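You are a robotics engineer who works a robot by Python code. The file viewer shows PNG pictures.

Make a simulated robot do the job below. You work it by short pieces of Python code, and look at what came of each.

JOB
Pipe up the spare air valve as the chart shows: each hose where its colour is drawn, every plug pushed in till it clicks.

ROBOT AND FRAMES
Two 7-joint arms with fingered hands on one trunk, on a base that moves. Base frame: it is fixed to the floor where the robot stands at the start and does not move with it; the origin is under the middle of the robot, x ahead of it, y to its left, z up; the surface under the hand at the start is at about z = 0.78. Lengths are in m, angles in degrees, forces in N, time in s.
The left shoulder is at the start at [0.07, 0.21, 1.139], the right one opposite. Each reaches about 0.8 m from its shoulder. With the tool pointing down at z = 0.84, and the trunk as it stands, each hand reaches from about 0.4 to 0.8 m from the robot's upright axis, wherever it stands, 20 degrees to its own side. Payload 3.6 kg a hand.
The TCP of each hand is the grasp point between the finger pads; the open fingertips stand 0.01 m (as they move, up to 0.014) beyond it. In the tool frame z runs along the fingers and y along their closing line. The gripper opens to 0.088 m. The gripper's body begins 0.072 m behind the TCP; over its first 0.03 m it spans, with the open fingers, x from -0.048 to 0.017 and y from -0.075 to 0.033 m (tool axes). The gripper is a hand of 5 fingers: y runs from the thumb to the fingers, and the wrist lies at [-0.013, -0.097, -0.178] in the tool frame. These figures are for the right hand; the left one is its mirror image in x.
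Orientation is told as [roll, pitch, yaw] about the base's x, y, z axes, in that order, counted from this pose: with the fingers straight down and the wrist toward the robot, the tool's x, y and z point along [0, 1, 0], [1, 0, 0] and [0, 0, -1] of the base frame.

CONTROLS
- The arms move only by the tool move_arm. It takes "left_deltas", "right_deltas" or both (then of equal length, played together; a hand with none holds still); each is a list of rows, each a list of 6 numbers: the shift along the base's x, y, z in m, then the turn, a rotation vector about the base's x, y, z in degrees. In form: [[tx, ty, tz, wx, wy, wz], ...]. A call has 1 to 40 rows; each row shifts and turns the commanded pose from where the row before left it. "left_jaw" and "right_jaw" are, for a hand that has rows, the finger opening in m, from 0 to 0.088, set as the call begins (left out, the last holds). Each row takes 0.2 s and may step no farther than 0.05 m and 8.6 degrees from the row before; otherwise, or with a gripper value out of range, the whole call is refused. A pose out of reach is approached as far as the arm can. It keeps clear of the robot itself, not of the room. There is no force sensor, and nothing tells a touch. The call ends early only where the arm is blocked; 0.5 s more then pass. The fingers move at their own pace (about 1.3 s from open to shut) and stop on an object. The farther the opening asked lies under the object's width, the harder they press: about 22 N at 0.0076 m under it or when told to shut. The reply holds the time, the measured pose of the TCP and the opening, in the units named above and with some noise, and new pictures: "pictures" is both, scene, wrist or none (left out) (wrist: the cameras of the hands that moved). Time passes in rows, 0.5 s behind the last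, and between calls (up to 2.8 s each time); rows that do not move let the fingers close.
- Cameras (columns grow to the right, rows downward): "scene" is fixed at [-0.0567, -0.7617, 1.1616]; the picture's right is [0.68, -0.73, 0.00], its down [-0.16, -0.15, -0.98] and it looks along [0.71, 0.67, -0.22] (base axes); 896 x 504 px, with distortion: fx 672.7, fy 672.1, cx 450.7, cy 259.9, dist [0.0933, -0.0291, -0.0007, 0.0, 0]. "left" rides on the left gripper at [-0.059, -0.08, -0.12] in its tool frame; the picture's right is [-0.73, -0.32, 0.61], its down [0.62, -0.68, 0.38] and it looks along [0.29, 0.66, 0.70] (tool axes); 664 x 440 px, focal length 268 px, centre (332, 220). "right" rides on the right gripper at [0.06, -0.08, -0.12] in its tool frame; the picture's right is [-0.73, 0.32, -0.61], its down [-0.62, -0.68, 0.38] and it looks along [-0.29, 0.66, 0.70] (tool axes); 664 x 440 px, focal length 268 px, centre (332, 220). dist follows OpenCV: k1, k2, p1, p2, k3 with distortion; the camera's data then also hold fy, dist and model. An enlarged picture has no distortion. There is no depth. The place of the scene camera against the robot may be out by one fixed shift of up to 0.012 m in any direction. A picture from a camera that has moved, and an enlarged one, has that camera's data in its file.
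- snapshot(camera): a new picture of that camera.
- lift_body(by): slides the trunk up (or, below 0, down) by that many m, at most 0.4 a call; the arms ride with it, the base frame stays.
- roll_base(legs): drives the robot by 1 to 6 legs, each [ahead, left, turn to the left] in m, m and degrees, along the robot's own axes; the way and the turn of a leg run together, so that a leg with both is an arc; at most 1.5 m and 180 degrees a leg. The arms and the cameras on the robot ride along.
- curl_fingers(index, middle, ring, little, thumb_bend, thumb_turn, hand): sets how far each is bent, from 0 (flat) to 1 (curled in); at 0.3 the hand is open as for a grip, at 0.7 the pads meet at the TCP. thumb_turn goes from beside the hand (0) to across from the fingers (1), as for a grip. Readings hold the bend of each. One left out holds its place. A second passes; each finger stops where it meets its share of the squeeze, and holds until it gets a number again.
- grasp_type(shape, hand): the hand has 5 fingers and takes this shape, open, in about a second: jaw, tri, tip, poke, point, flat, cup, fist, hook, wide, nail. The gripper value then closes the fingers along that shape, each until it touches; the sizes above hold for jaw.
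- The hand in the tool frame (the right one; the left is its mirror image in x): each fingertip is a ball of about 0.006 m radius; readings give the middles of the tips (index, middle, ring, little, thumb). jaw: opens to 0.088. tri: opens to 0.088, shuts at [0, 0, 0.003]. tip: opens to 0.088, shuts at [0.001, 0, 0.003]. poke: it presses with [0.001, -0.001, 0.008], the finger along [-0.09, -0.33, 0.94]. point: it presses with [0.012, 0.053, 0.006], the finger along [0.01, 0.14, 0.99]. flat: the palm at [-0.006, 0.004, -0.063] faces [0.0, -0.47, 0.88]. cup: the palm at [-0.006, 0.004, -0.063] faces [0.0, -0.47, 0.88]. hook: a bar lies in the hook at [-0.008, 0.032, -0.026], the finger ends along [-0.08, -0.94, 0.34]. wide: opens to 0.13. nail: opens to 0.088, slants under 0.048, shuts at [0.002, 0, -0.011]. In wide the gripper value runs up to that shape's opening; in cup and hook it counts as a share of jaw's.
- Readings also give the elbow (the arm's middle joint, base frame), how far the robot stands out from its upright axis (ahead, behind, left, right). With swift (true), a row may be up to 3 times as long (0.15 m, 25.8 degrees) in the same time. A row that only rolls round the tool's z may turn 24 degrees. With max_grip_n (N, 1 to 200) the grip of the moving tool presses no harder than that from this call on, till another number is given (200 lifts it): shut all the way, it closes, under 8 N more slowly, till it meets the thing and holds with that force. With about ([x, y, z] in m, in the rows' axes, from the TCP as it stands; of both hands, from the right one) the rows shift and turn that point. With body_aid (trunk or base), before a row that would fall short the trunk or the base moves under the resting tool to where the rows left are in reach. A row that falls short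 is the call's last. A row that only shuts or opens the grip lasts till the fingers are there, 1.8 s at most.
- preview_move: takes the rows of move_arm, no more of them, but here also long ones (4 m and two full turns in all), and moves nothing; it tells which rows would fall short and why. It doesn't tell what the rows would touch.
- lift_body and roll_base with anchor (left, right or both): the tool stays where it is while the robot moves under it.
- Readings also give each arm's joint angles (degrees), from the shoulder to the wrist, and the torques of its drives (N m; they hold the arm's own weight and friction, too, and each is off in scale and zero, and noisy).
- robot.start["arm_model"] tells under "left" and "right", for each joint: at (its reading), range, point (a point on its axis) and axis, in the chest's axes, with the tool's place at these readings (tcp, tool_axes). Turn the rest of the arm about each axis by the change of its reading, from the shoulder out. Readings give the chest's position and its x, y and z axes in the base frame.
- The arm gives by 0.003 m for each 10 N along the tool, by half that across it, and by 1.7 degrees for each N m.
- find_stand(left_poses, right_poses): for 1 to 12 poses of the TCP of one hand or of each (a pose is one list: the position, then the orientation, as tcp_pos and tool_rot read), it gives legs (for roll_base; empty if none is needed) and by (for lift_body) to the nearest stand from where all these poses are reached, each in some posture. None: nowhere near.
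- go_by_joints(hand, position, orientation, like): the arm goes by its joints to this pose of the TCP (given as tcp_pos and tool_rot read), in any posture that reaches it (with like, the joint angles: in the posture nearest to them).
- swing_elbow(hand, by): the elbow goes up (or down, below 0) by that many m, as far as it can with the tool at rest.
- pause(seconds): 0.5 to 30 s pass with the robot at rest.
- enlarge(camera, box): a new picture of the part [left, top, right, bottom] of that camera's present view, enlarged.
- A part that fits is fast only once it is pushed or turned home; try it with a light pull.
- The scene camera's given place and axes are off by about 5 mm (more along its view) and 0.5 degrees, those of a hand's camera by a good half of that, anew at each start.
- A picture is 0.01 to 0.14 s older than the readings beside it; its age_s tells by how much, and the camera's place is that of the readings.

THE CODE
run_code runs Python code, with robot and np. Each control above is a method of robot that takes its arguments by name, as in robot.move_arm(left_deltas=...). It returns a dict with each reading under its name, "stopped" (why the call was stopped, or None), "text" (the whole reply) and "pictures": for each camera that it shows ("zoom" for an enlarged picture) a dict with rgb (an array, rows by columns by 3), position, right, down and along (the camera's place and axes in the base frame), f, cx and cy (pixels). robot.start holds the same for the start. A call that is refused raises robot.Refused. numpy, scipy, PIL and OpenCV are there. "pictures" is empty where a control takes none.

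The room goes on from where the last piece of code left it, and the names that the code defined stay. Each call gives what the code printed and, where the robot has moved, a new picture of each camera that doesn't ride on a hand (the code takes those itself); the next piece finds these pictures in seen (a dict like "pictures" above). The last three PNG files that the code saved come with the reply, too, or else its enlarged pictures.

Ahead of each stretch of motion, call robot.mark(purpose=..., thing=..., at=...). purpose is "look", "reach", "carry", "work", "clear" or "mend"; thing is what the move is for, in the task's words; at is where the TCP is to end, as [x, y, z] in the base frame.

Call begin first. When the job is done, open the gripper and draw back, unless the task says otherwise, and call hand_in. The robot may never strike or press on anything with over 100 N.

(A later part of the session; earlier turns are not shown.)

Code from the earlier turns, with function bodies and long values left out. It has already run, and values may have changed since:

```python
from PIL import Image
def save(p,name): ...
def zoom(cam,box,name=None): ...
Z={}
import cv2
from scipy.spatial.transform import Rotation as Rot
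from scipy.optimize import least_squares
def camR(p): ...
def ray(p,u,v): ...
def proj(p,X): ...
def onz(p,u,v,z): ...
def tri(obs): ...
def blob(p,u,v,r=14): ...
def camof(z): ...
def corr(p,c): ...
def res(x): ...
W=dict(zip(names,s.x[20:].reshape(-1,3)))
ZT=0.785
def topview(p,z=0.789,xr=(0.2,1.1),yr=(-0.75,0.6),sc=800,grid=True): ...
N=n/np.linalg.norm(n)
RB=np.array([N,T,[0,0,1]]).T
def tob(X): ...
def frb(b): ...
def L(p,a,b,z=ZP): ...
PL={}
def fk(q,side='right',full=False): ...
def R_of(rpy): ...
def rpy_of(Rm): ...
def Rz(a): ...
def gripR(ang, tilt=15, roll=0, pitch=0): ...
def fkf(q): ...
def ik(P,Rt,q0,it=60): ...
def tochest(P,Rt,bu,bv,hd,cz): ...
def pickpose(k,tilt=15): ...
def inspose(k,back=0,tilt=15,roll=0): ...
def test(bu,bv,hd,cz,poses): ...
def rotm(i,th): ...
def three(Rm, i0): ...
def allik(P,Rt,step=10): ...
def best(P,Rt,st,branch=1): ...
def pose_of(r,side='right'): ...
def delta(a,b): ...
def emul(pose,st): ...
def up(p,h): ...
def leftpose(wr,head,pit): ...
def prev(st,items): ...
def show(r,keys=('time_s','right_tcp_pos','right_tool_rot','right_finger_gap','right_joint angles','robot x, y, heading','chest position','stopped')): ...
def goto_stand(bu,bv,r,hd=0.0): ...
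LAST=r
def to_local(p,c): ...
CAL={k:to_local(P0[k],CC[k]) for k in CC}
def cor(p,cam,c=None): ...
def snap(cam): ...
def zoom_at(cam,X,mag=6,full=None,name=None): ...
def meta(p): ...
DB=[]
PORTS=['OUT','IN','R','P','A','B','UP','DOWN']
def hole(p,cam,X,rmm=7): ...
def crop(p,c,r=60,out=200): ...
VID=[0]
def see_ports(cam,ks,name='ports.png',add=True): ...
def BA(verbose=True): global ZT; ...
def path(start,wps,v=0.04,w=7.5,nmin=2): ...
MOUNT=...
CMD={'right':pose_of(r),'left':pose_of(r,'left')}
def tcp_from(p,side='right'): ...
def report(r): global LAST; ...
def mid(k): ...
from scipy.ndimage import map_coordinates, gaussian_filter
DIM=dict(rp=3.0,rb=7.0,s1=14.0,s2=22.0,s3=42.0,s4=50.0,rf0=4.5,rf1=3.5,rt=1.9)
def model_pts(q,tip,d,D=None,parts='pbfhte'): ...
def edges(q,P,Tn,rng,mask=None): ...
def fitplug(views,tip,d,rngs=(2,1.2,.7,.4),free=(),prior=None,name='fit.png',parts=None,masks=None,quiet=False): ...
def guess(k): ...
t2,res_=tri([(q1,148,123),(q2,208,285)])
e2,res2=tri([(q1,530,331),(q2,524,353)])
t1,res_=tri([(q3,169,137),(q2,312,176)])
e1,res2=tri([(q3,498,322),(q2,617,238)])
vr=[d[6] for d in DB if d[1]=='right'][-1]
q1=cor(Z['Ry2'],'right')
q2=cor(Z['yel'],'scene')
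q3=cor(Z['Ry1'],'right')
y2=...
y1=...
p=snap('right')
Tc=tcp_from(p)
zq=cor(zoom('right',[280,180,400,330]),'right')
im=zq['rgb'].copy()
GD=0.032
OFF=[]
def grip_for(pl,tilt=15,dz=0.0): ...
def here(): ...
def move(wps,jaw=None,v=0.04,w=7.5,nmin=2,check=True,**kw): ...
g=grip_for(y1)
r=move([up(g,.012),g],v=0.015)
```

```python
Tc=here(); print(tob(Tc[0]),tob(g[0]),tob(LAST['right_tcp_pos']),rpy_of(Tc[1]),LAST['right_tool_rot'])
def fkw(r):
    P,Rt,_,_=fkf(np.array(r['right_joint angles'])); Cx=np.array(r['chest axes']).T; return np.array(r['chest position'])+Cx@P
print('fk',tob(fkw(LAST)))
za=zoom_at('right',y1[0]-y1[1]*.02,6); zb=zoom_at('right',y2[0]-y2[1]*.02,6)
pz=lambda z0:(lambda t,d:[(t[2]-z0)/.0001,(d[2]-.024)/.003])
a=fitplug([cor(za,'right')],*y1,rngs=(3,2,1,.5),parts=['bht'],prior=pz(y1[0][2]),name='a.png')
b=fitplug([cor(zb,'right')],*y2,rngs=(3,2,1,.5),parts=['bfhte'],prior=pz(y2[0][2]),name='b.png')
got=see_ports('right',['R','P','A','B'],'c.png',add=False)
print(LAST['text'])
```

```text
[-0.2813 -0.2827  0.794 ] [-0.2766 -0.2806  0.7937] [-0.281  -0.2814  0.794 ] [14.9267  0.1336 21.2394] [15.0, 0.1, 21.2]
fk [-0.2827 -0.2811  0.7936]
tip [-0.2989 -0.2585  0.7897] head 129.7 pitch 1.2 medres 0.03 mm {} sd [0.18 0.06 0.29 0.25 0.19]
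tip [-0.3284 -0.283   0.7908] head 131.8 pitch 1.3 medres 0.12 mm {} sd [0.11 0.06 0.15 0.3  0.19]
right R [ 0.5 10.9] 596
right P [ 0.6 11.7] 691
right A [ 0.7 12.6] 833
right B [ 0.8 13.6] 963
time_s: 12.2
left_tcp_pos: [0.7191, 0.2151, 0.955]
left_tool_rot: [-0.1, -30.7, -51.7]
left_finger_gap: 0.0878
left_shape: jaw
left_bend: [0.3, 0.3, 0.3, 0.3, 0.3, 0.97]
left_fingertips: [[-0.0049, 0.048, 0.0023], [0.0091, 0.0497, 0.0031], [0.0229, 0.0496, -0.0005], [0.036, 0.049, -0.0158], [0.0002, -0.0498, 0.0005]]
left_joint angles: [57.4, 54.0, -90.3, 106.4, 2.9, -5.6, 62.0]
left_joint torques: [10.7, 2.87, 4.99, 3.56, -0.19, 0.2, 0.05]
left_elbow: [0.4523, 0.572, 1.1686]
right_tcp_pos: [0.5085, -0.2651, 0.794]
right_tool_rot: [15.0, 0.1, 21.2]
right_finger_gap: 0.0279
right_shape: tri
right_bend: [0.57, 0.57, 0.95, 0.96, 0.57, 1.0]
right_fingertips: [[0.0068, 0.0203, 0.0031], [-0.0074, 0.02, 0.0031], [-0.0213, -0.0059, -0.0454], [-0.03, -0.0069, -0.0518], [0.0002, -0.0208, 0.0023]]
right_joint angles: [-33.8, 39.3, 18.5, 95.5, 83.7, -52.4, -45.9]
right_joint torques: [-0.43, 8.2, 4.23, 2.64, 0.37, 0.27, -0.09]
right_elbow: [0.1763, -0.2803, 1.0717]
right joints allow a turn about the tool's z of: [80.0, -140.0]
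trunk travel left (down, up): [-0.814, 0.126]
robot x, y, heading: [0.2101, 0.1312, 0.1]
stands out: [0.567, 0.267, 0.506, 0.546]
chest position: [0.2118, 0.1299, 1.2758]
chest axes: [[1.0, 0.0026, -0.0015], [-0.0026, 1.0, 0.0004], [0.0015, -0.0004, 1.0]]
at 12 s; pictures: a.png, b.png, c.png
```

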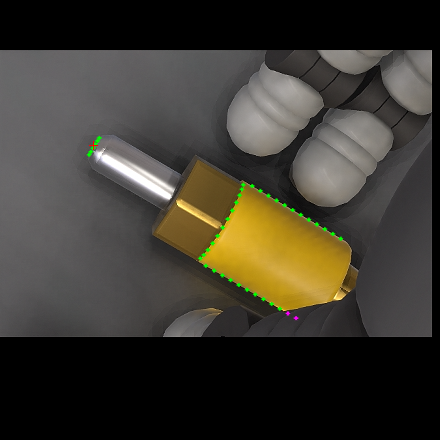

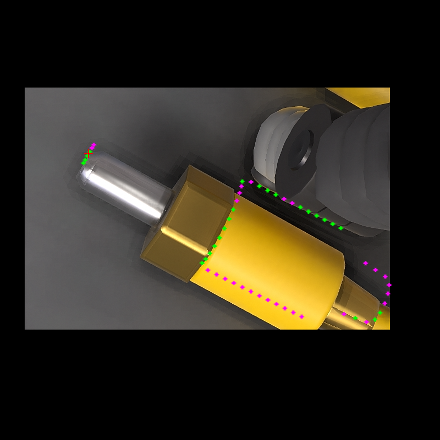

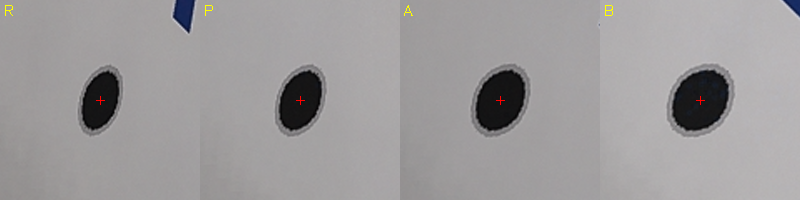

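```python
for i in range(4):
    r=robot.pause(seconds=0.5)
    pr=snap('right'); pl=snap('left')
    print(r['time_s'],'read',tob(r['right_tcp_pos']),'cam',tob(tcp_from(pr)[0]),'fk',tob(fkw(r)),r['right_tool_rot'],np.round(rpy_of(tcp_from(pr)[1]),2),'age',pr['age_s'])
    print('    left read',tob(r['left_tcp_pos']),'cam',tob(tcp_from(pl,'left')[0]))
    g1=see_ports('right',['B'],'c.png',add=False); g2=see_ports('left',['R'],'d.png',add=False)
    for g_ in(g1[0],g2[0]): print('      norm px',(g_[3]-g_[2]['cx'])/g_[2]['f']*1600,(g_[4]-g_[2]['cy'])/g_[2]['f']*1600)
LAST=r
```

```text
12.7 read [-0.2811 -0.2815  0.7938] cam [-0.2814 -0.2827  0.7939] fk [-0.2823 -0.2811  0.7936] [14.9, 0.1, 21.2] [14.88  0.14 21.22] age 0.041
    left read [-0.2341  0.2408  0.9549] cam [-0.235   0.24    0.9568]
right B [ 0.9 13.2] 966
left R [-0.3 -0.5] 378
      norm px 863.6296180342504 -742.7253430762213
      norm px 491.7605448258309 -129.473857788496
13.2 read [-0.2811 -0.2815  0.7939] cam [-0.2814 -0.2827  0.7939] fk [-0.2823 -0.2811  0.7936] [14.9, 0.1, 21.2] [14.88  0.15 21.22] age 0.017
    left read [-0.2341  0.2408  0.955 ] cam [-0.235   0.24    0.9568]
right B [ 0.7 13.3] 965
left R [-0.4 -0.5] 378
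      norm px 863.5486748833671 -742.706329518557
      norm px 491.7767653641524 -129.3758986089058
13.7 read [-0.2811 -0.2815  0.7939] cam [-0.2814 -0.2827  0.7939] fk [-0.2824 -0.2811  0.7936] [14.9, 0.1, 21.2] [14.88  0.14 21.22] age 0.027
    left read [-0.2341  0.2408  0.955 ] cam [-0.235   0.24    0.9568]
right B [ 0.6 13.3] 965
left R [-0.4 -0.4] 375
      norm px 863.4046456952007 -742.64068979999
      norm px 491.7544469557429 -129.25356955966856
14.2 read [-0.2811 -0.2815  0.7939] cam [-0.2814 -0.2827  0.7939] fk [-0.2824 -0.2811  0.7936] [14.9, 0.1, 21.2] [14.88  0.14 21.22] age 0.037
    left read [-0.2341  0.2408  0.955 ] cam [-0.235   0.24    0.9568]
right B [ 0.6 13.3] 965
left R [-0.3 -0.5] 374
      norm px 863.4008234613908 -742.6481564040306
      norm px 491.8771412683024 -129.3030823727635
at 14 s; pictures: scene, c.png, d.png
```

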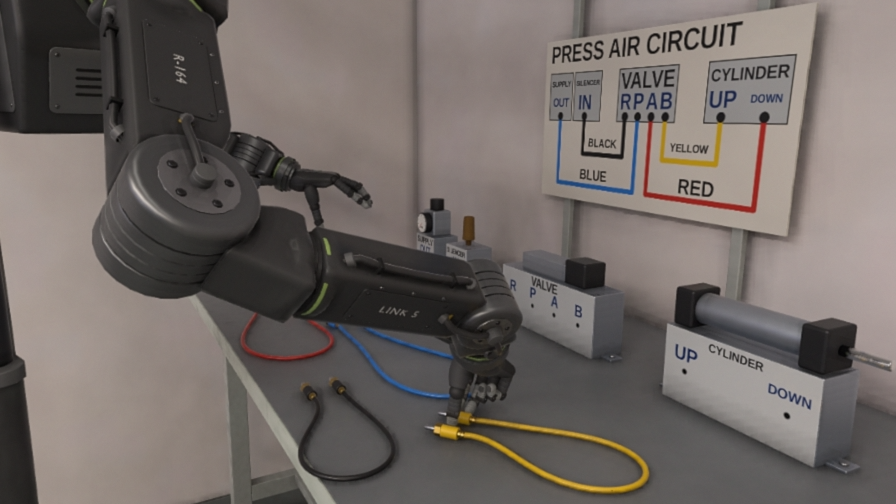

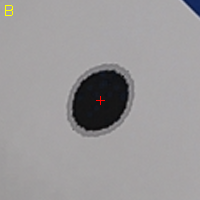

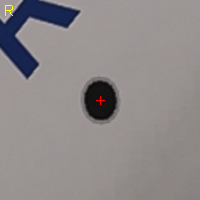

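```python
READ={('right',0):robot.start['right_tcp_pos'],('left',0):robot.start['left_tcp_pos'],('left',1):[0.7222,0.3004,1.2228],('left',3):[0.7191,0.2152,0.9549],('right',4):[0.5114,-0.2642,0.8645]}
print(sorted({(d[1],d[6]) for d in DB}))
got=see_ports('right',['R','P','A','B'],'c.png'); READ[('right',VID[0])]=LAST['right_tcp_pos']; vnow=VID[0]
zf=zoom('right',[290,205,400,278],'a.png'); zt_=zoom('right',[270,255,380,328],'b.png')
za=zoom_at('right',y1[0]-y1[1]*.02,6); zb=zoom_at('right',y2[0]-y2[1]*.02,6,name='c.png')
print(proj(cor(za,'right'),a[0]))
```

```text
[('left', 0), ('left', 1), ('left', 3), ('right', 0), ('right', 4), ('scene', 0), ('scene', 2)]
right R [ 0.2 10.6] 589
right P [ 0.3 11.4] 701
right A [ 0.3 12.1] 803
right B [ 0.6 13.3] 965
[148.8468 150.0762]
at 14 s; pictures: a.png, b.png, c.png
```

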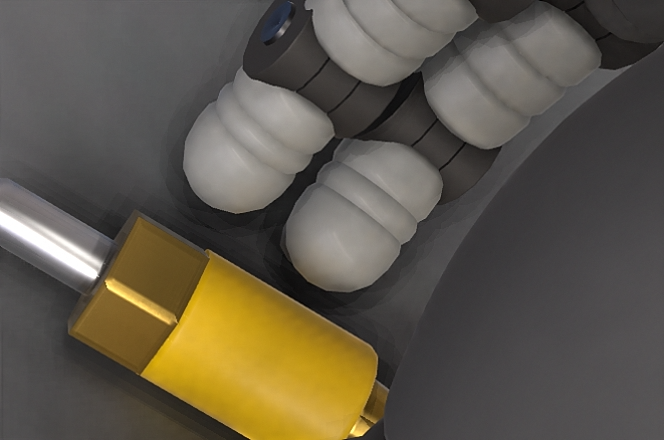

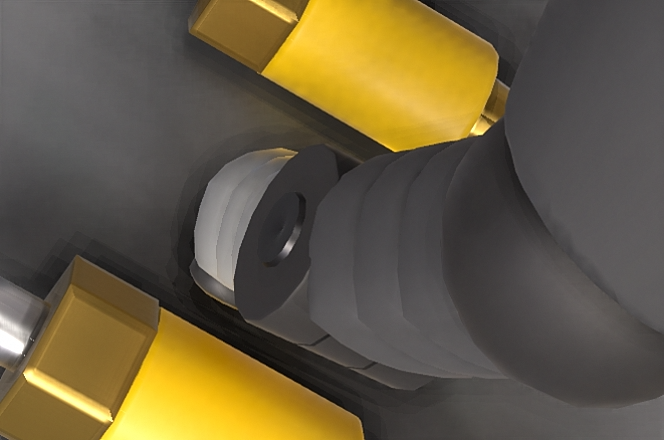

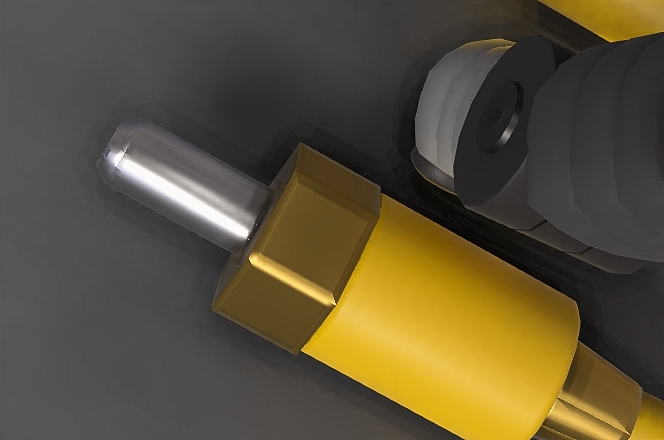

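```python
DB.append(('y1tip','right',meta(za),148.8,150.1,2.0,vnow)); DB.append(('y2tip','right',meta(zb),113,149,2.5,vnow))
TIPS=[(meta(zf),238,158,np.array([0.0068,0.0203,0.0031])),(meta(zf),341,236,np.array([-0.0074,0.02,0.0031]))]
VC={}
def BA(verbose=True,sp=0.0008,sr=0.03):
    global ZT
    lm=sorted({d[0] for d in DB}); li={k:i for i,k in enumerate(lm)}; cams=['scene','left','right']
    views=sorted({(d[1],d[6]) for d in DB if d[1]!='scene'}); vi={v:i for i,v in enumerate(views)}
    pos=np.array([d[2]['position'] for d in DB]); Rc=np.array([camR(d[2]) for d in DB]); ff=np.array([[d[2]['f'],d[2]['cx'],d[2]['cy']] for d in DB])
    uv=np.array([d[3:5] for d in DB]); sg=np.array([d[5] for d in DB]); ci=np.array([cams.index(d[1]) for d in DB]); ii=np.array([li[d[0]] for d in DB]); jj=np.array([vi.get((d[1],d[6]),len(views)) for d in DB])
    bot=[li[k] for k in lm if k in('vBL','vBR','sBR','sBL','oBR','cBL')]; pp=[li[k] for k in PORTS]; nv=len(views)
    V0=np.zeros((nv,6))
    for v_,i in vi.items():
        p=DB[int(np.where(jj==i)[0][0])][2]
        if v_ in READ: V0[i,:3]=0.5*camR(p).T@(np.array(READ[v_])-tcp_from(p,v_[0])[0])
    def f(x,raw=False):
        C=x[:18].reshape(3,6); Vv=np.vstack([x[23:23+6*nv].reshape(-1,6)+V0,np.zeros(6)]); X=x[23+6*nv:].reshape(-1,3)
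        c=C[ci]+Vv[jj]; loc=np.einsum('nij,ni->nj',Rc,X[ii]-pos)-c[:,:3]; loc=Rot.from_rotvec(np.radians(c[:,3:])).inv().apply(loc)
        e=loc[:,:2]/loc[:,2:]*ff[:,:1]+ff[:,1:]-uv
        if raw: return e
        nn=np.array([np.cos(x[20]),np.sin(x[20]),0]); tp=[]
        for p,u,v,Xt in TIPS:
            l=Rot.from_rotvec(np.radians(C[2,3:])).inv().apply(MOUNT['right'][1].T@(Xt-MOUNT['right'][0])-C[2,:3]); tp+=list((l[:2]/l[2]*p['f']+[p['cx']-u,p['cy']-v])/6)
        return np.r_[(e/sg[:,None]).ravel(),(X[bot,2]-x[18])/.0007,(X[pp,2]-x[19])/.0001,(X[pp]@nn-x[21])/.0001,x[22],tp,
          C[0]/[.008,.008,.008,.5,.5,.5],(C[1:]/[.003,.003,.003,.3,.3,.3]).ravel(),(x[23:23+6*nv].reshape(-1,6)/[sp,sp,sp,sr,sr,sr]).ravel()]
    x0=np.r_[np.ravel([CAL[c] for c in cams]),ZT,W['R'][2],np.arctan2(N[1],N[0]),W['R']@N,0,np.zeros(6*nv),np.ravel([W[k] for k in lm])]
    s=least_squares(f,x0,x_scale='jac',loss='soft_l1',f_scale=2)
    for i,c in enumerate(cams): CAL[c]=s.x[6*i:6*i+6]
    for k,X in zip(lm,s.x[23+6*nv:].reshape(-1,3)): W[k]=X
    Vs=s.x[23:23+6*nv].reshape(-1,6)+V0
    for v_,i in vi.items(): VC[v_]=Vs[i]
    ZT=s.x[18]; sd=np.sqrt(np.diag(np.linalg.pinv(s.jac.T@s.jac)))
    if verbose:
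        print('cost',round(s.cost,1),'n',len(DB),'ZT %.4f+-%.4f'%(ZT,sd[18]),'zport %.4f'%s.x[19],'ang %.2f'%np.degrees(s.x[20]),'px max %.1f'%np.abs(f(s.x,True)).max())
        for i,c in enumerate(cams): print(c,np.round(CAL[c]*[1e3,1e3,1e3,1,1,1],2),np.round(sd[6*i:6*i+6]*[1e3,1e3,1e3,1,1,1],2))
        for v_,i in list(vi.items()):
            if verbose<2 and v_[1]<VID[0]-3: continue
            p=DB[int(np.where(jj==i)[0][0])][2]; tr=tcp_from(p,v_[0])[0]+camR(p)@Vs[i,:3]
            print(v_,'true',tob(tr),'true-cam',np.round(camR(p)@Vs[i,:3]@RB*1e3,1),'true-read',np.round((tr-READ.get(v_,tr))@RB*1e3,1),np.round(Vs[i,3:],2))
        print({k:np.round(tob(W[k]),4).tolist() for k in PORTS})
BA(2)
print({k:tob(W[k]) for k in['y1tip','y1end','y2tip','y2end']})
```

```text
cost 14.3 n 88 ZT 0.7820+-0.0012 zport 0.8261 ang -18.44 px max 2.5
scene [ 8.5  11.14  2.11 -0.02  0.31 -0.36] [2.33 2.48 2.27 0.1  0.13 0.19]
left [-0.31 -0.2   1.05  0.01  0.02 -0.02] [1.29 0.96 1.19 0.15 0.06 0.07]
right [-1.99  5.83  0.51  0.13 -0.18 -0.08] [0.57 0.55 1.31 0.09 0.11 0.11]
('left', 0) true [-0.4128  0.1313  1.0817] true-cam [ 0.1  0.7 -0.3] true-read [-0.9 -0.7  1.5] [-0.    0.   -0.01]
('left', 1) true [-0.2575  0.3227  1.2222] true-cam [ 0.  -0.3  0.3] true-read [ 0.8  0.  -0.6] [ 0. -0. -0.]
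('left', 3) true [-0.2342  0.2405  0.9555] true-cam [ 0.8  0.3 -1.3] true-read [-0.1 -0.4  0.6] [-0.    0.    0.01]
('right', 0) true [-0.2883 -0.34    1.1832] true-cam [-0.3 -0.9  0.2] true-read [ 0.3 -0.5 -0.1] [ 0.01 -0.   -0.01]
('right', 4) true [-0.2783 -0.2788  0.8648] true-cam [-1.3 -0.9 -0.7] true-read [0.2 0.8 0.3] [-0.02  0.01  0.02]
('right', 14) true [-0.2811 -0.2811  0.7942] true-cam [0.3 1.6 0.3] true-read [-0.   0.4  0.3] [ 0.01 -0.01 -0.01]
{'OUT': [-0.0005, 0.3755, 0.8261], 'IN': [-0.0002, 0.2357, 0.8261], 'R': [0.0002, 0.0258, 0.8261], 'P': [0.0003, -0.0341, 0.8261], 'A': [0.0004, -0.094, 0.8261], 'B': [0.0005, -0.154, 0.8261], 'UP': [0.0009, -0.3637, 0.8261], 'DOWN': [0.0012, -0.5035, 0.8261]}
{'y1tip': array([-0.2972, -0.2577,  0.7892]), 'y1end': array([-0.2648, -0.2965,  0.7878]), 'y2tip': array([-0.3279, -0.2835,  0.7891]), 'y2end': array([-0.2958, -0.3223,  0.7878])}
at 14 s; pictures: none, as the robot has not moved
```

```python
def here():
    p=snap('right'); Tc=tcp_from(p); return 0.25*Tc[0]+0.75*np.array(LAST['right_tcp_pos']),Tc[1]
def nudge(db,n=2,**kw):
    a=np.array(LAST['right_tcp_pos']); d=RB@np.array(db,float)/1000/n
    r=robot.move_arm(right_deltas=[[*map(float,d),0,0,0]]*n,**kw); CMD['right']=(CMD['right'][0]+d*n,CMD['right'][1]); report(r)
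    print('  read moved',np.round((np.array(r['right_tcp_pos'])-a)@RB*1000,1),'asked',db,'torques',r['right_joint torques']); return r
r=nudge([4.2,-1.2,-1.6])
got=see_ports('right',['R','P','A','B'],'c.png'); READ[('right',VID[0])]=LAST['right_tcp_pos']
zf=zoom('right',[280,205,400,305],'a.png'); BA()
print(r['right_fingertips'])
```

```text
t 15.1 stopped None gap 0.0279 q [-32.4, 39.6, 17.9, 94.0, 83.9, -52.6, -46.3] chest z 1.2758
  tcp bench [-0.2758 -0.2832  0.7919] minus cmd (bench mm) [-3.4 -1.4 -0.2] deg [-0.22 -0.01 -0.05] read-cam [1.  0.3 0.2]
  read moved [ 6.2 -1.1 -1.8] asked [4.2, -1.2, -1.6] torques [0.07, 9.17, 4.06, 2.7, 0.52, 0.13, -0.11]
right R [-1.3  2.2] 606
right P [-0.8  2.1] 716
right A [-0.3  1.8] 822
right B [0.2 1.9] 1003
cost 15.5 n 92 ZT 0.7820+-0.0012 zport 0.8261 ang -18.44 px max 2.5
scene [ 8.81 11.45  2.37 -0.01  0.3  -0.37] [2.3  2.47 2.16 0.1  0.13 0.19]
left [-0.38 -0.22  0.93  0.    0.01 -0.02] [1.26 0.94 1.18 0.15 0.06 0.07]
right [-1.95  5.96  0.76  0.17 -0.19 -0.08] [0.56 0.54 1.26 0.08 0.11 0.11]
('right', 14) true [-0.2811 -0.2811  0.7942] true-cam [0.3 1.6 0.3] true-read [-0.   0.4  0.3] [ 0.01 -0.01 -0.01]
('right', 15) true [-0.2753 -0.2827  0.792 ] true-cam [0.5 0.5 0.1] true-read [-0.4 -0.2 -0.1] [ 0.02 -0.    0.02]
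{'OUT': [-0.0005, 0.3757, 0.8261], 'IN': [-0.0002, 0.2358, 0.8261], 'R': [0.0002, 0.0259, 0.8261], 'P': [0.0003, -0.034, 0.8261], 'A': [0.0004, -0.094, 0.8261], 'B': [0.0006, -0.1539, 0.8261], 'UP': [0.001, -0.3637, 0.8261], 'DOWN': [0.0012, -0.5034, 0.8261]}
[[0.0068, 0.0203, 0.0031], [-0.0074, 0.02, 0.0031], [-0.0213, -0.0059, -0.0454], [-0.03, -0.0069, -0.0518], [0.0002, -0.0208, 0.0023]]
at 15 s; pictures: scene, c.png, a.png
```

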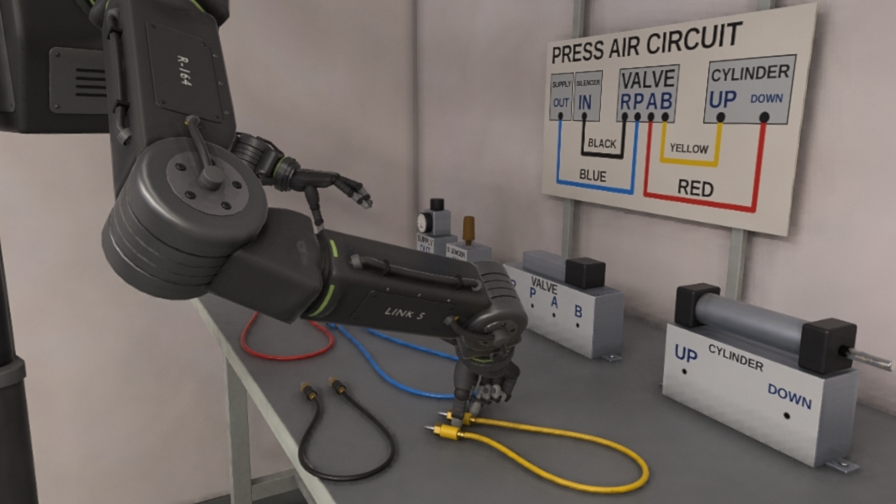

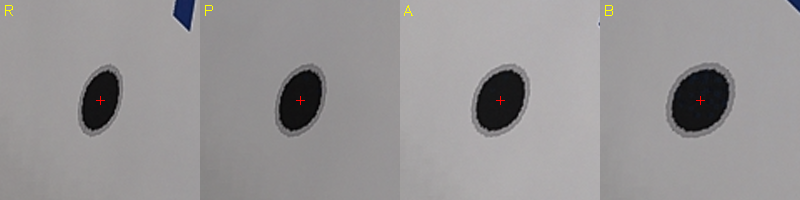

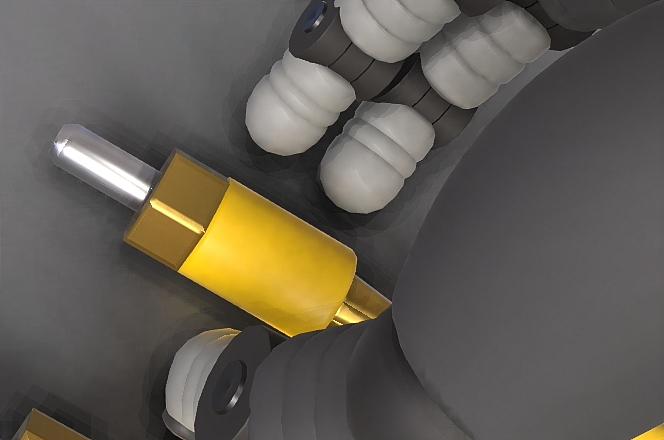

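```python
def shut(jaw=0.0,n=1,**kw):
    r=robot.move_arm(right_deltas=[[0]*6]*n,right_jaw=jaw,**kw); report(r); print(r['right_fingertips'],r['right_bend'],r['right_joint torques']); return r
r=shut()
zf=zoom('right',[280,210,391,284],'a.png'); a=zoom_at('scene',g[0],6,name='b.png')
```

```text
t 16.5 stopped None gap 0.0079 q [-32.4, 39.6, 18.0, 94.0, 84.0, -52.6, -46.3] chest z 1.2759
  tcp bench [-0.2758 -0.2824  0.792 ] minus cmd (bench mm) [-3.4 -0.6 -0.1] deg [-0.2   0.04 -0.07] read-cam [ 0.6 -0.4  0.5]
[[0.0042, 0.0072, 0.0041], [-0.0068, 0.0103, 0.0035], [-0.0206, -0.006, -0.0488], [-0.0294, -0.0069, -0.0531], [-0.0004, -0.0106, 0.002]] [0.67, 0.67, 0.97, 0.97, 0.65, 1.0] [-0.92, 8.98, 4.02, 2.37, 0.1, 0.47, -0.11]
at 17 s; pictures: scene, a.png, b.png
```

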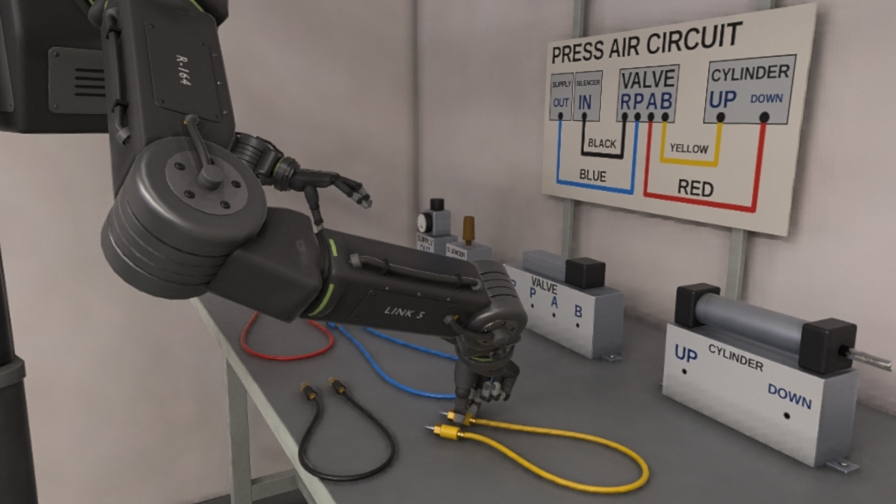

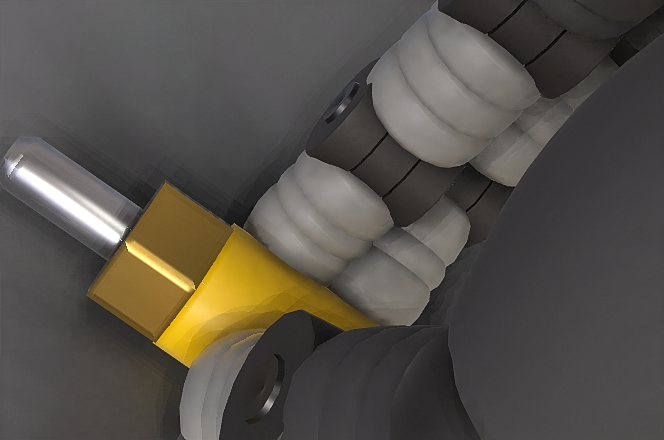

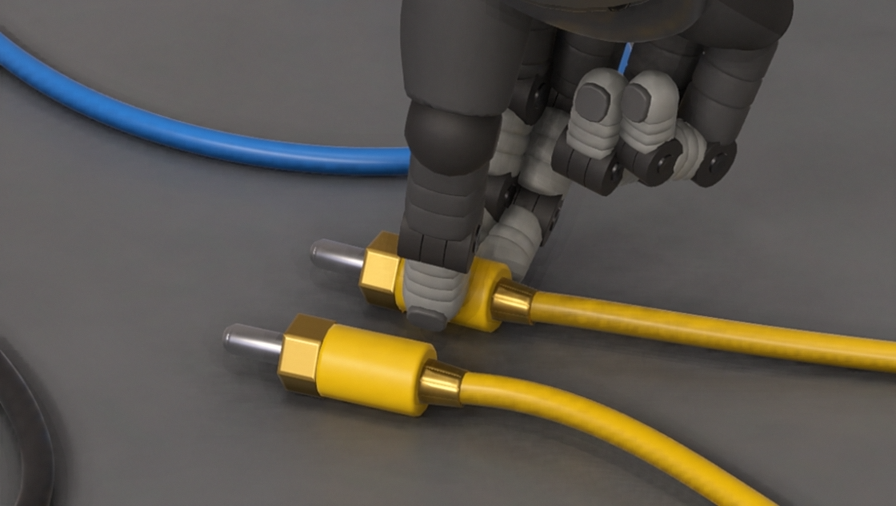

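```python
def reg(side,ks,name=None):
    got=see_ports(side,ks,name or 'ports.png'); READ[(side,VID[0])]=LAST[side+'_tcp_pos']; CUR[side]=(side,VID[0]); return got
CUR={}
def corv(p,side): return cor(p,side,CAL[side]+(VC.get(CUR.get(side),np.zeros(6)) if side!='scene' else 0))
def true_tcp():
    p=snap('right'); return tcp_from(cor(p,'right',VC[CUR['right']]))
def in_tool(pl,Tc): return Tc[1].T@(pl[0]-Tc[0]),Tc[1].T@pl[1]
def in_world(pt,Tc): return Tc[0]+Tc[1]@pt[0],Tc[1]@pt[1]
def pr_tool(pt): print('in tool: tip mm',np.round(pt[0]*1000,1),'tilt %.1f yaw %.1f'%(np.degrees(np.arctan2(pt[1][2],pt[1][0])),np.degrees(np.arcsin(pt[1][1]))))
reg('right',['R','P','A','B']); BA(0); Tc=true_tcp(); print(tob(Tc[0]))
zr=zoom_at('right',W['y1tip']-y1[1]*.015,6)
qa=corv(zr,'right'); qs=cor(a,'scene')
Image.fromarray(zr['rgb']).save('c.png')
t1,res_=tri([(qs,312,251),(cor(zf,'right',CAL['right']+VC[CUR['right']]),10,160)]); print(tob(t1),res_)
pl=fitplug([qa,qs],t1,y1[1],rngs=(1.5,1,.6,.4),parts=['pbht','bfte'],name='a.png'); HP=in_tool(pl,Tc); pr_tool(HP)
```

```text
right R [-2.6  7.8] 601
right P [-2.9  7.3] 702
right A [-3.4  6.9] 841
right B [-4.   6.5] 1002
[-0.2758 -0.2822  0.7931]
[-0.2952 -0.258   0.7891] [0. 0.]
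tip [-0.2938 -0.2578  0.7881] head 119.2 pitch -5.9 medres 0.10 mm {} sd [0.08 0.06 0.09 0.2  0.18]
in tool: tip mm [28.   1.8 12.6] tilt 20.8 yaw 10.6
at 17 s; pictures: ports.png, c.png, a.png
```

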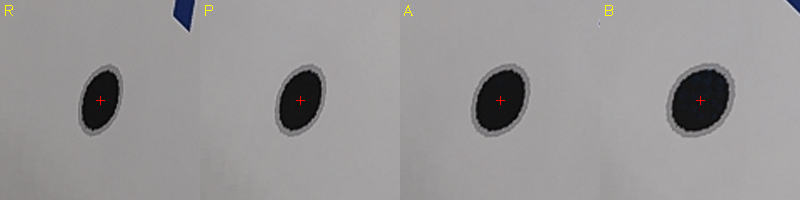

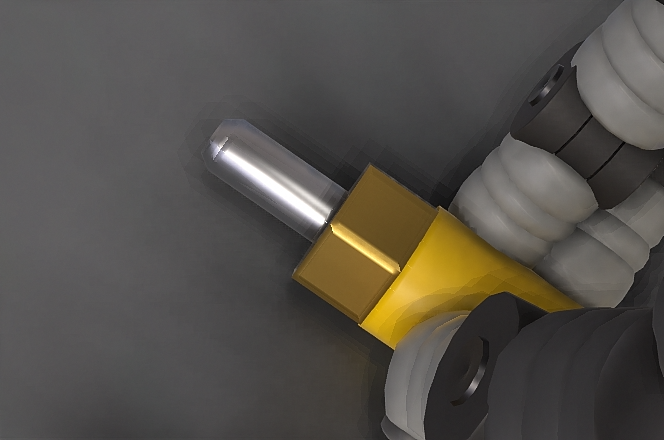

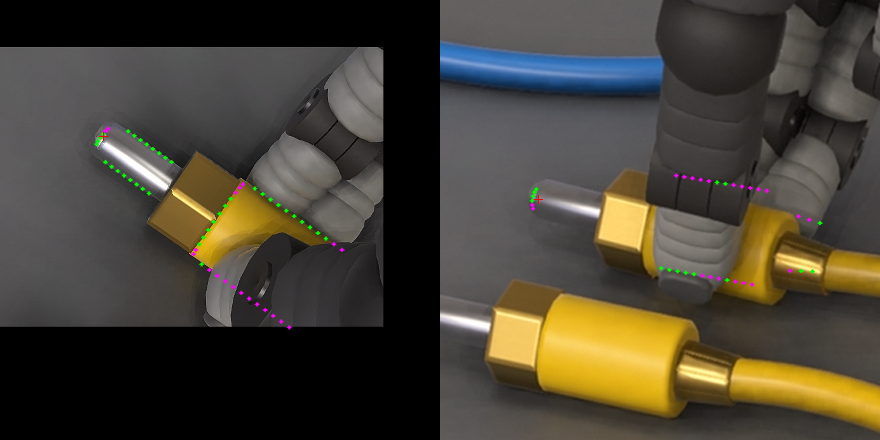

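```python
robot.mark(purpose='carry',thing='yellow hose, first plug to cylinder UP',at=inspose('UP',0.04,15,25)[0].tolist())
h0=here()
w1=(h0[0]+[0,0,0.025],h0[1]); w2=(frb([-0.19,-0.315,0.85]),gripR(70,15,8))
r=move([w1,w2],v=0.025,w=7)
print(r['right_fingertips'])
save(snap('right'),'a.png'); zf=zoom('right',[280,210,391,284],'b.png')
```

```text
t 19.8 stopped None gap 0.0001 q [-22.1, 30.8, 25.3, 106.1, 34.2, -63.0, 32.9] chest z 1.2758
  tcp bench [-0.1889 -0.3153  0.85  ] minus cmd (bench mm) [ 1.1 -0.3 -0. ] deg [-0.09  0.1   0.11] read-cam [0.8 1.8 0.3]
[[0.0051, -0.003, 0.0012], [-0.0095, 0.004, 0.0033], [-0.0213, -0.0044, -0.055], [-0.0314, -0.0044, -0.0588], [-0.0014, 0.0038, -0.0009]]
at 20 s; pictures: scene, a.png, b.png
```

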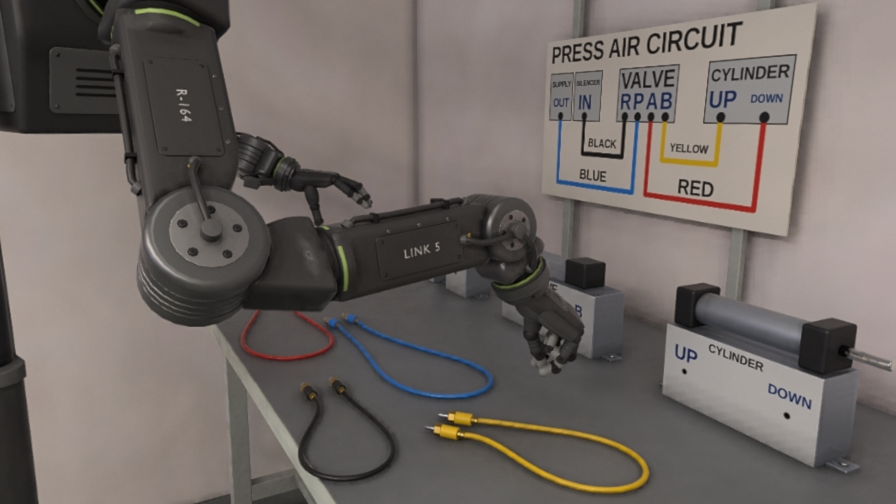

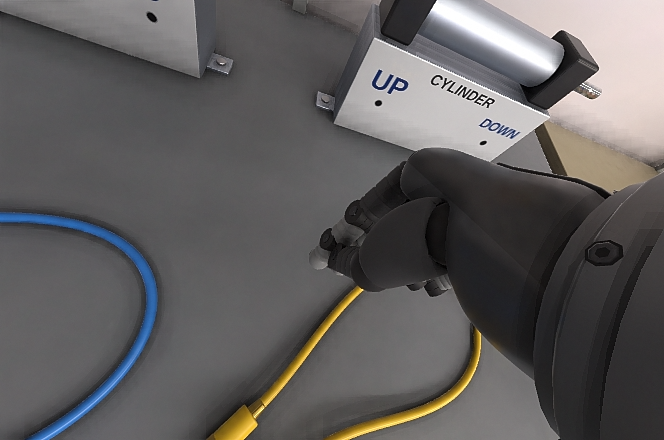

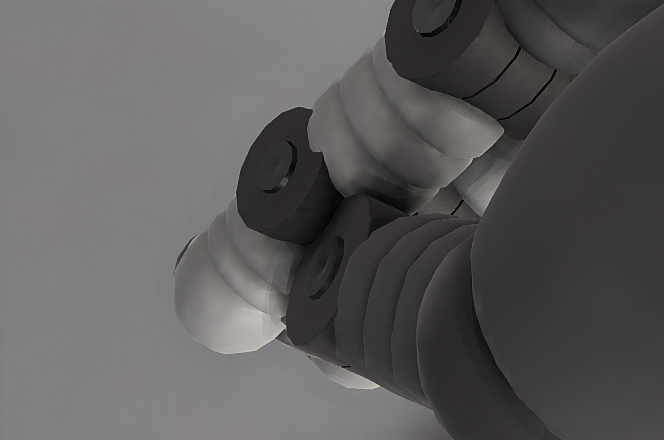

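```python
Tc=here()
reg('right',['B','UP','DOWN']); reg('left',['R','P','A','B','UP']); BA()
a=zoom_at('scene',Tc[0]+[0,0,.03],6,name='a.png'); b=zoom_at('left',Tc[0]+[0,0,.03],6,name='b.png')
zs=zoom_at('scene',y1[0]-y1[1]*.025,6); zr=zoom_at('right',y1[0]-y1[1]*.04,6)
y1n=fitplug([cor(zs,'scene')],W['y1tip'],y1[1],rngs=(3,2,1,.5),parts=['bfhte'],prior=pz(W['y1tip'][2]),name='c.png')
```

```text
right B [6.2 8.7] 2287
right UP [2.1 1.9] 1126
right DOWN [ 1.9 -0.5] 757
left R [-0.4 -4.2] 390
left P [-0.1 -4.4] 344
left A [ 0.1 -4.5] 308
left B [ 0.3 -4.6] 282
left UP [ 0.6 -4.9] 209
cost 19.4 n 104 ZT 0.7812+-0.0010 zport 0.8253 ang -18.36 px max 2.5
scene [10.54 10.98  2.27 -0.05  0.2  -0.3 ] [2.   2.37 1.91 0.09 0.12 0.17]
left [-0.    0.03  0.87 -0.08 -0.01 -0.05] [1.19 0.85 1.11 0.13 0.06 0.06]
right [-1.48  5.97  0.95  0.16 -0.33 -0.08] [0.46 0.51 1.03 0.07 0.07 0.09]
('left', 18) true [-0.2347  0.2405  0.9556] true-cam [ 0.5  0.4 -1.2] true-read [-0.5 -0.3  0.6] [-0.  0.  0.]
('right', 15) true [-0.2753 -0.2828  0.7918] true-cam [ 0.5  0.4 -0.1] true-read [-0.4 -0.2 -0.3] [ 0.01 -0.    0.01]
('right', 16) true [-0.2759 -0.2823  0.7932] true-cam [-0.2  0.1  1.1] true-read [-0.8  0.4  0.7] [ 0.02 -0.    0.01]
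('right', 17) true [-0.1891 -0.3144  0.8502] true-cam [-0.1  0.9  0.2] true-read [-0.3 -1.1 -0.1] [-0.01 -0.01  0.03]
{'OUT': [-0.001, 0.3763, 0.8252], 'IN': [-0.0005, 0.2363, 0.8253], 'R': [0.0001, 0.0263, 0.8252], 'P': [0.0003, -0.0337, 0.8252], 'A': [0.0005, -0.0936, 0.8252], 'B': [0.0007, -0.1536, 0.8252], 'UP': [0.0014, -0.3634, 0.8253], 'DOWN': [0.0019, -0.5032, 0.8253]}
tip [-0.2981 -0.2636  0.7888] head 130.5 pitch -0.5 medres 0.07 mm {} sd [0.29 0.26 0.16 0.35 0.24]
at 20 s; pictures: ports.png, a.png, c.png
```

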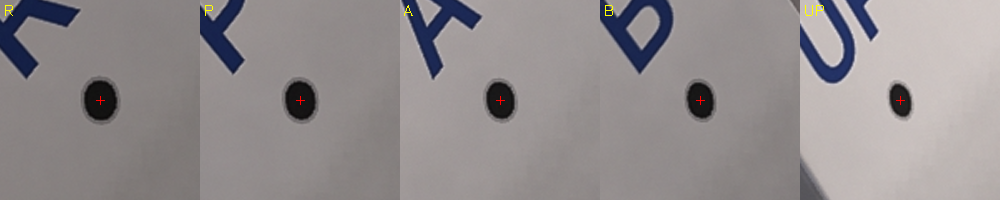

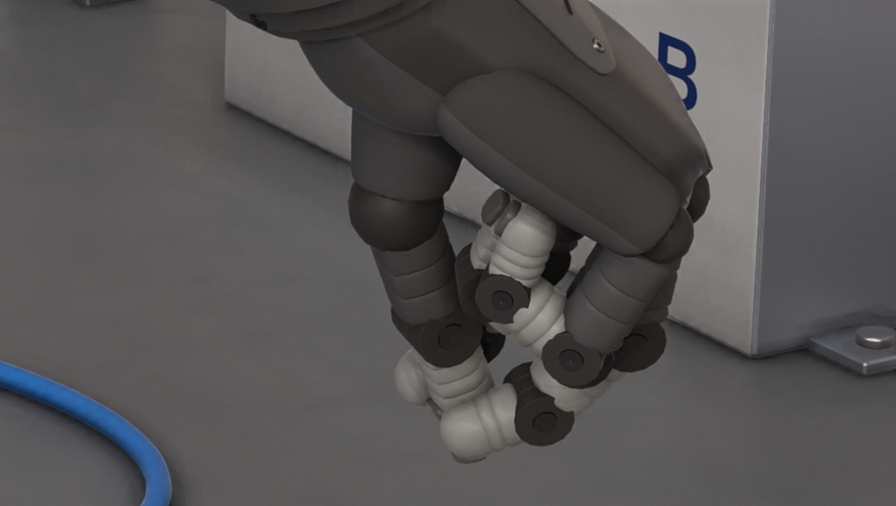

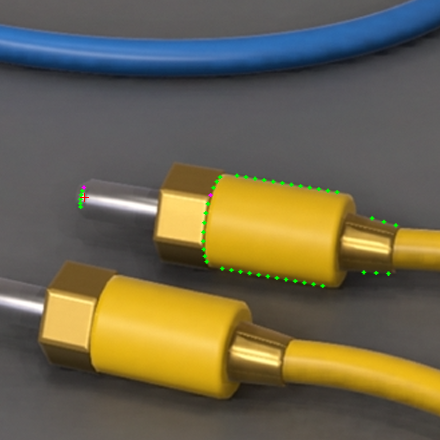

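```python
def grip_for(pl,tilt=5,roll=-3,h=0.0093):
    tip,d=pl; db=d@RB; c=tip-d*GD; c[2]=ZT+h
    return c,gripR(np.degrees(np.arctan2(db[1],db[0])),tilt,roll)
g=grip_for(y1n)
robot.mark(purpose='mend',thing='yellow hose, first plug: grip anew',at=g[0].tolist())
r=move([up(g,.03)],jaw=0.026,v=0.035); print(r['right_fingertips'])
def update(ks_r=('R','P','A','B'),ks_l=(),verbose=1):
    reg('right',ks_r,'ports.png')
    if ks_l: reg('left',ks_l,'portsl.png')
    BA(verbose); return true_tcp()
Tc=update()
zr=zoom_at('right',y1n[0]-y1n[1]*.025,6); zs=zoom_at('scene',y1n[0]-y1n[1]*.025,6)
y1n=fitplug([corv(zr,'right'),cor(zs,'scene')],*y1n,rngs=(3,2,1,.5),parts=['bfhte']*2,name='a.png'); save(snap('right'),'b.png')
```

```text
t 22.4 stopped None gap 0.0252 q [-43.8, 44.0, 20.4, 104.6, 81.6, -39.8, -43.9] chest z 1.2758
  tcp bench [-0.2773 -0.2893  0.8202] minus cmd (bench mm) [-0.1 -1.4 -0.3] deg [0.24 0.06 0.06] read-cam [-1.5 -2.  -0.3]
[[0.0073, 0.0191, 0.0035], [-0.008, 0.0182, 0.0029], [-0.0213, -0.006, -0.0459], [-0.0312, -0.007, -0.0522], [-0.0002, -0.019, 0.0028]]
right R [-0.8 -2.6] 491
right P [-0.7 -2.9] 557
right A [-0.6 -3.4] 628
right B [-0.6 -3.9] 702
cost 19.9 n 108 ZT 0.7812+-0.0010 zport 0.8253 ang -18.39 px max 2.5
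scene [10.25 10.99  2.24 -0.05  0.23 -0.3 ] [1.94 2.36 1.9  0.09 0.11 0.17]
left [-0.05  0.05  0.94 -0.06 -0.   -0.04] [1.17 0.84 1.11 0.13 0.06 0.06]
right [-1.51  5.95  0.93  0.16 -0.32 -0.06] [0.46 0.5  1.01 0.07 0.07 0.09]
('left', 18) true [-0.2347  0.2406  0.9556] true-cam [ 0.5  0.4 -1.2] true-read [-0.5 -0.3  0.6] [-0.  0.  0.]
('right', 16) true [-0.2759 -0.2823  0.7932] true-cam [-0.2  0.1  1.1] true-read [-0.8  0.4  0.7] [ 0.02 -0.    0.  ]
('right', 17) true [-0.1891 -0.3145  0.8502] true-cam [-0.2  0.8  0.2] true-read [-0.4 -1.1 -0.1] [-0.01 -0.01  0.03]
('right', 19) true [-0.2777 -0.2904  0.8199] true-cam [-0.4 -1.1 -0.2] true-read [0.4 1.3 0. ] [ 0.01 -0.    0.01]
{'OUT': [-0.0008, 0.3762, 0.8253], 'IN': [-0.0004, 0.2363, 0.8253], 'R': [0.0002, 0.0262, 0.8253], 'P': [0.0004, -0.0338, 0.8253], 'A': [0.0006, -0.0937, 0.8253], 'B': [0.0007, -0.1537, 0.8253], 'UP': [0.0013, -0.3636, 0.8253], 'DOWN': [0.0018, -0.5033, 0.8253]}
tip [-0.2979 -0.2624  0.788 ] head 133.1 pitch 0.4 medres 0.06 mm {} sd [0.06 0.04 0.05 0.25 0.21]
at 22 s; pictures: scene, ports.png, a.png, b.png
```

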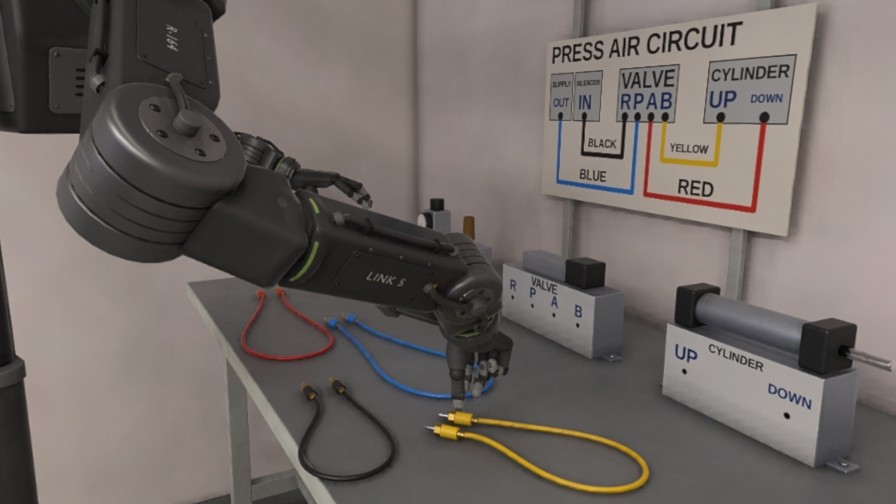

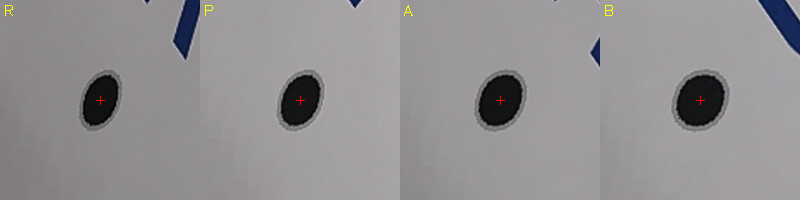

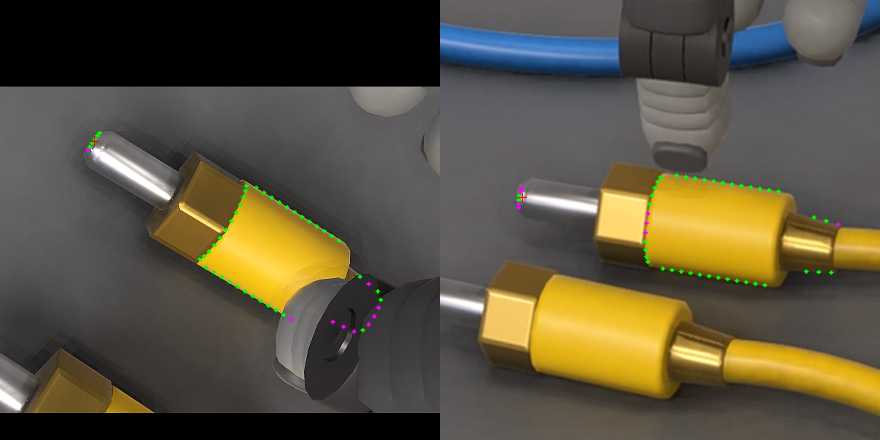

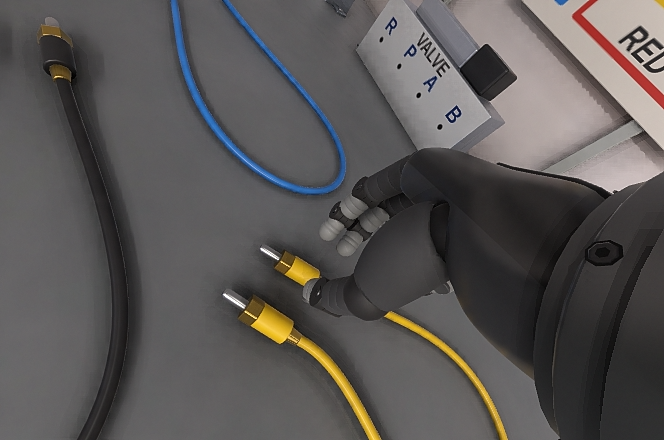

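```python
def move(wps,jaw=None,v=0.04,w=7.5,nmin=2,check=True,start=None,tail=0,**kw):
    CMD['right']=start or here(); rows=path(CMD['right'],wps,v,w,nmin)+[[0.]*6]*tail
    if check:
        t_=robot.preview_move(right_deltas=rows)['text']
        if 'every row is in reach' not in t_: print(t_); raise RuntimeError('short')
    if jaw is not None: kw['right_jaw']=jaw
    r=robot.move_arm(right_deltas=rows,**kw); CMD['right']=wps[-1]; report(r); return r
g=grip_for(y1n)
r=move([up(g,.006),g],v=0.01,start=Tc)
Tc=update(); print('true-goal',np.round((Tc[0]-g[0])@RB*1000,1),r['right_fingertips'])
def tipsz(Tc): print('tip centres over table mm',np.round([((Tc[0]+Tc[1]@np.array(f))[2]-ZT)*1000 for f in np.array(LAST['right_fingertips'])[[0,1,4]]],1))
tipsz(Tc)
zf=zoom('right',[270,210,381,304],'a.png'); a=zoom_at('scene',g[0],8,name='b.png')
```

```text
t 23.7 stopped None gap 0.0253 q [-38.8, 43.2, 15.0, 99.0, 83.0, -39.4, -50.4] chest z 1.2759
  tcp bench [-0.2763 -0.2848  0.7906] minus cmd (bench mm) [-0.3  0.9  0.1] deg [-0.16  0.05  0.16] read-cam [-0.1  1.1  0.6]
right R [ 1.2 -1.5] 556
right P [ 1.2 -1.2] 639
right A [ 1. -1.] 737
right B [ 0.9 -0.9] 864
cost 20.7 n 112 ZT 0.7813+-0.0010 zport 0.8253 ang -18.37 px max 2.5
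scene [10.47 10.9   2.37 -0.06  0.21 -0.3 ] [1.9  2.36 1.89 0.09 0.11 0.17]
left [ 0.    0.02  0.85 -0.08 -0.01 -0.05] [1.16 0.83 1.1  0.13 0.05 0.06]
right [-1.49  5.97  0.94  0.16 -0.33 -0.08] [0.46 0.5  1.   0.07 0.07 0.09]
('left', 18) true [-0.2347  0.2405  0.9557] true-cam [ 0.5  0.4 -1.1] true-read [-0.5 -0.3  0.7] [-0.  0.  0.]
('right', 17) true [-0.1891 -0.3144  0.8502] true-cam [-0.2  0.9  0.2] true-read [-0.4 -1.1 -0.1] [-0.01 -0.01  0.02]
('right', 19) true [-0.2778 -0.2903  0.82  ] true-cam [-0.4 -1.  -0.1] true-read [0.4 1.4 0.1] [ 0.01 -0.    0.01]
('right', 20) true [-0.2764 -0.2847  0.7905] true-cam [-0.1  0.1 -0.1] true-read [ 0.4 -0.9 -0.7] [-0.02 -0.   -0.01]
{'OUT': [-0.0011, 0.3763, 0.8253], 'IN': [-0.0006, 0.2363, 0.8253], 'R': [0.0001, 0.0263, 0.8253], 'P': [0.0002, -0.0337, 0.8253], 'A': [0.0004, -0.0936, 0.8253], 'B': [0.0006, -0.1536, 0.8253], 'UP': [0.0013, -0.3634, 0.8253], 'DOWN': [0.0018, -0.5031, 0.8253]}
true-goal [-0.4  1.  -0. ] [[0.0073, 0.0191, 0.0035], [-0.008, 0.0182, 0.0029], [-0.0213, -0.006, -0.0459], [-0.0312, -0.007, -0.0522], [0.0007, -0.0205, 0.0012]]
tip centres over table mm [7.3 6.6 7.1]
at 24 s; pictures: scene, ports.png, a.png, b.png
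```

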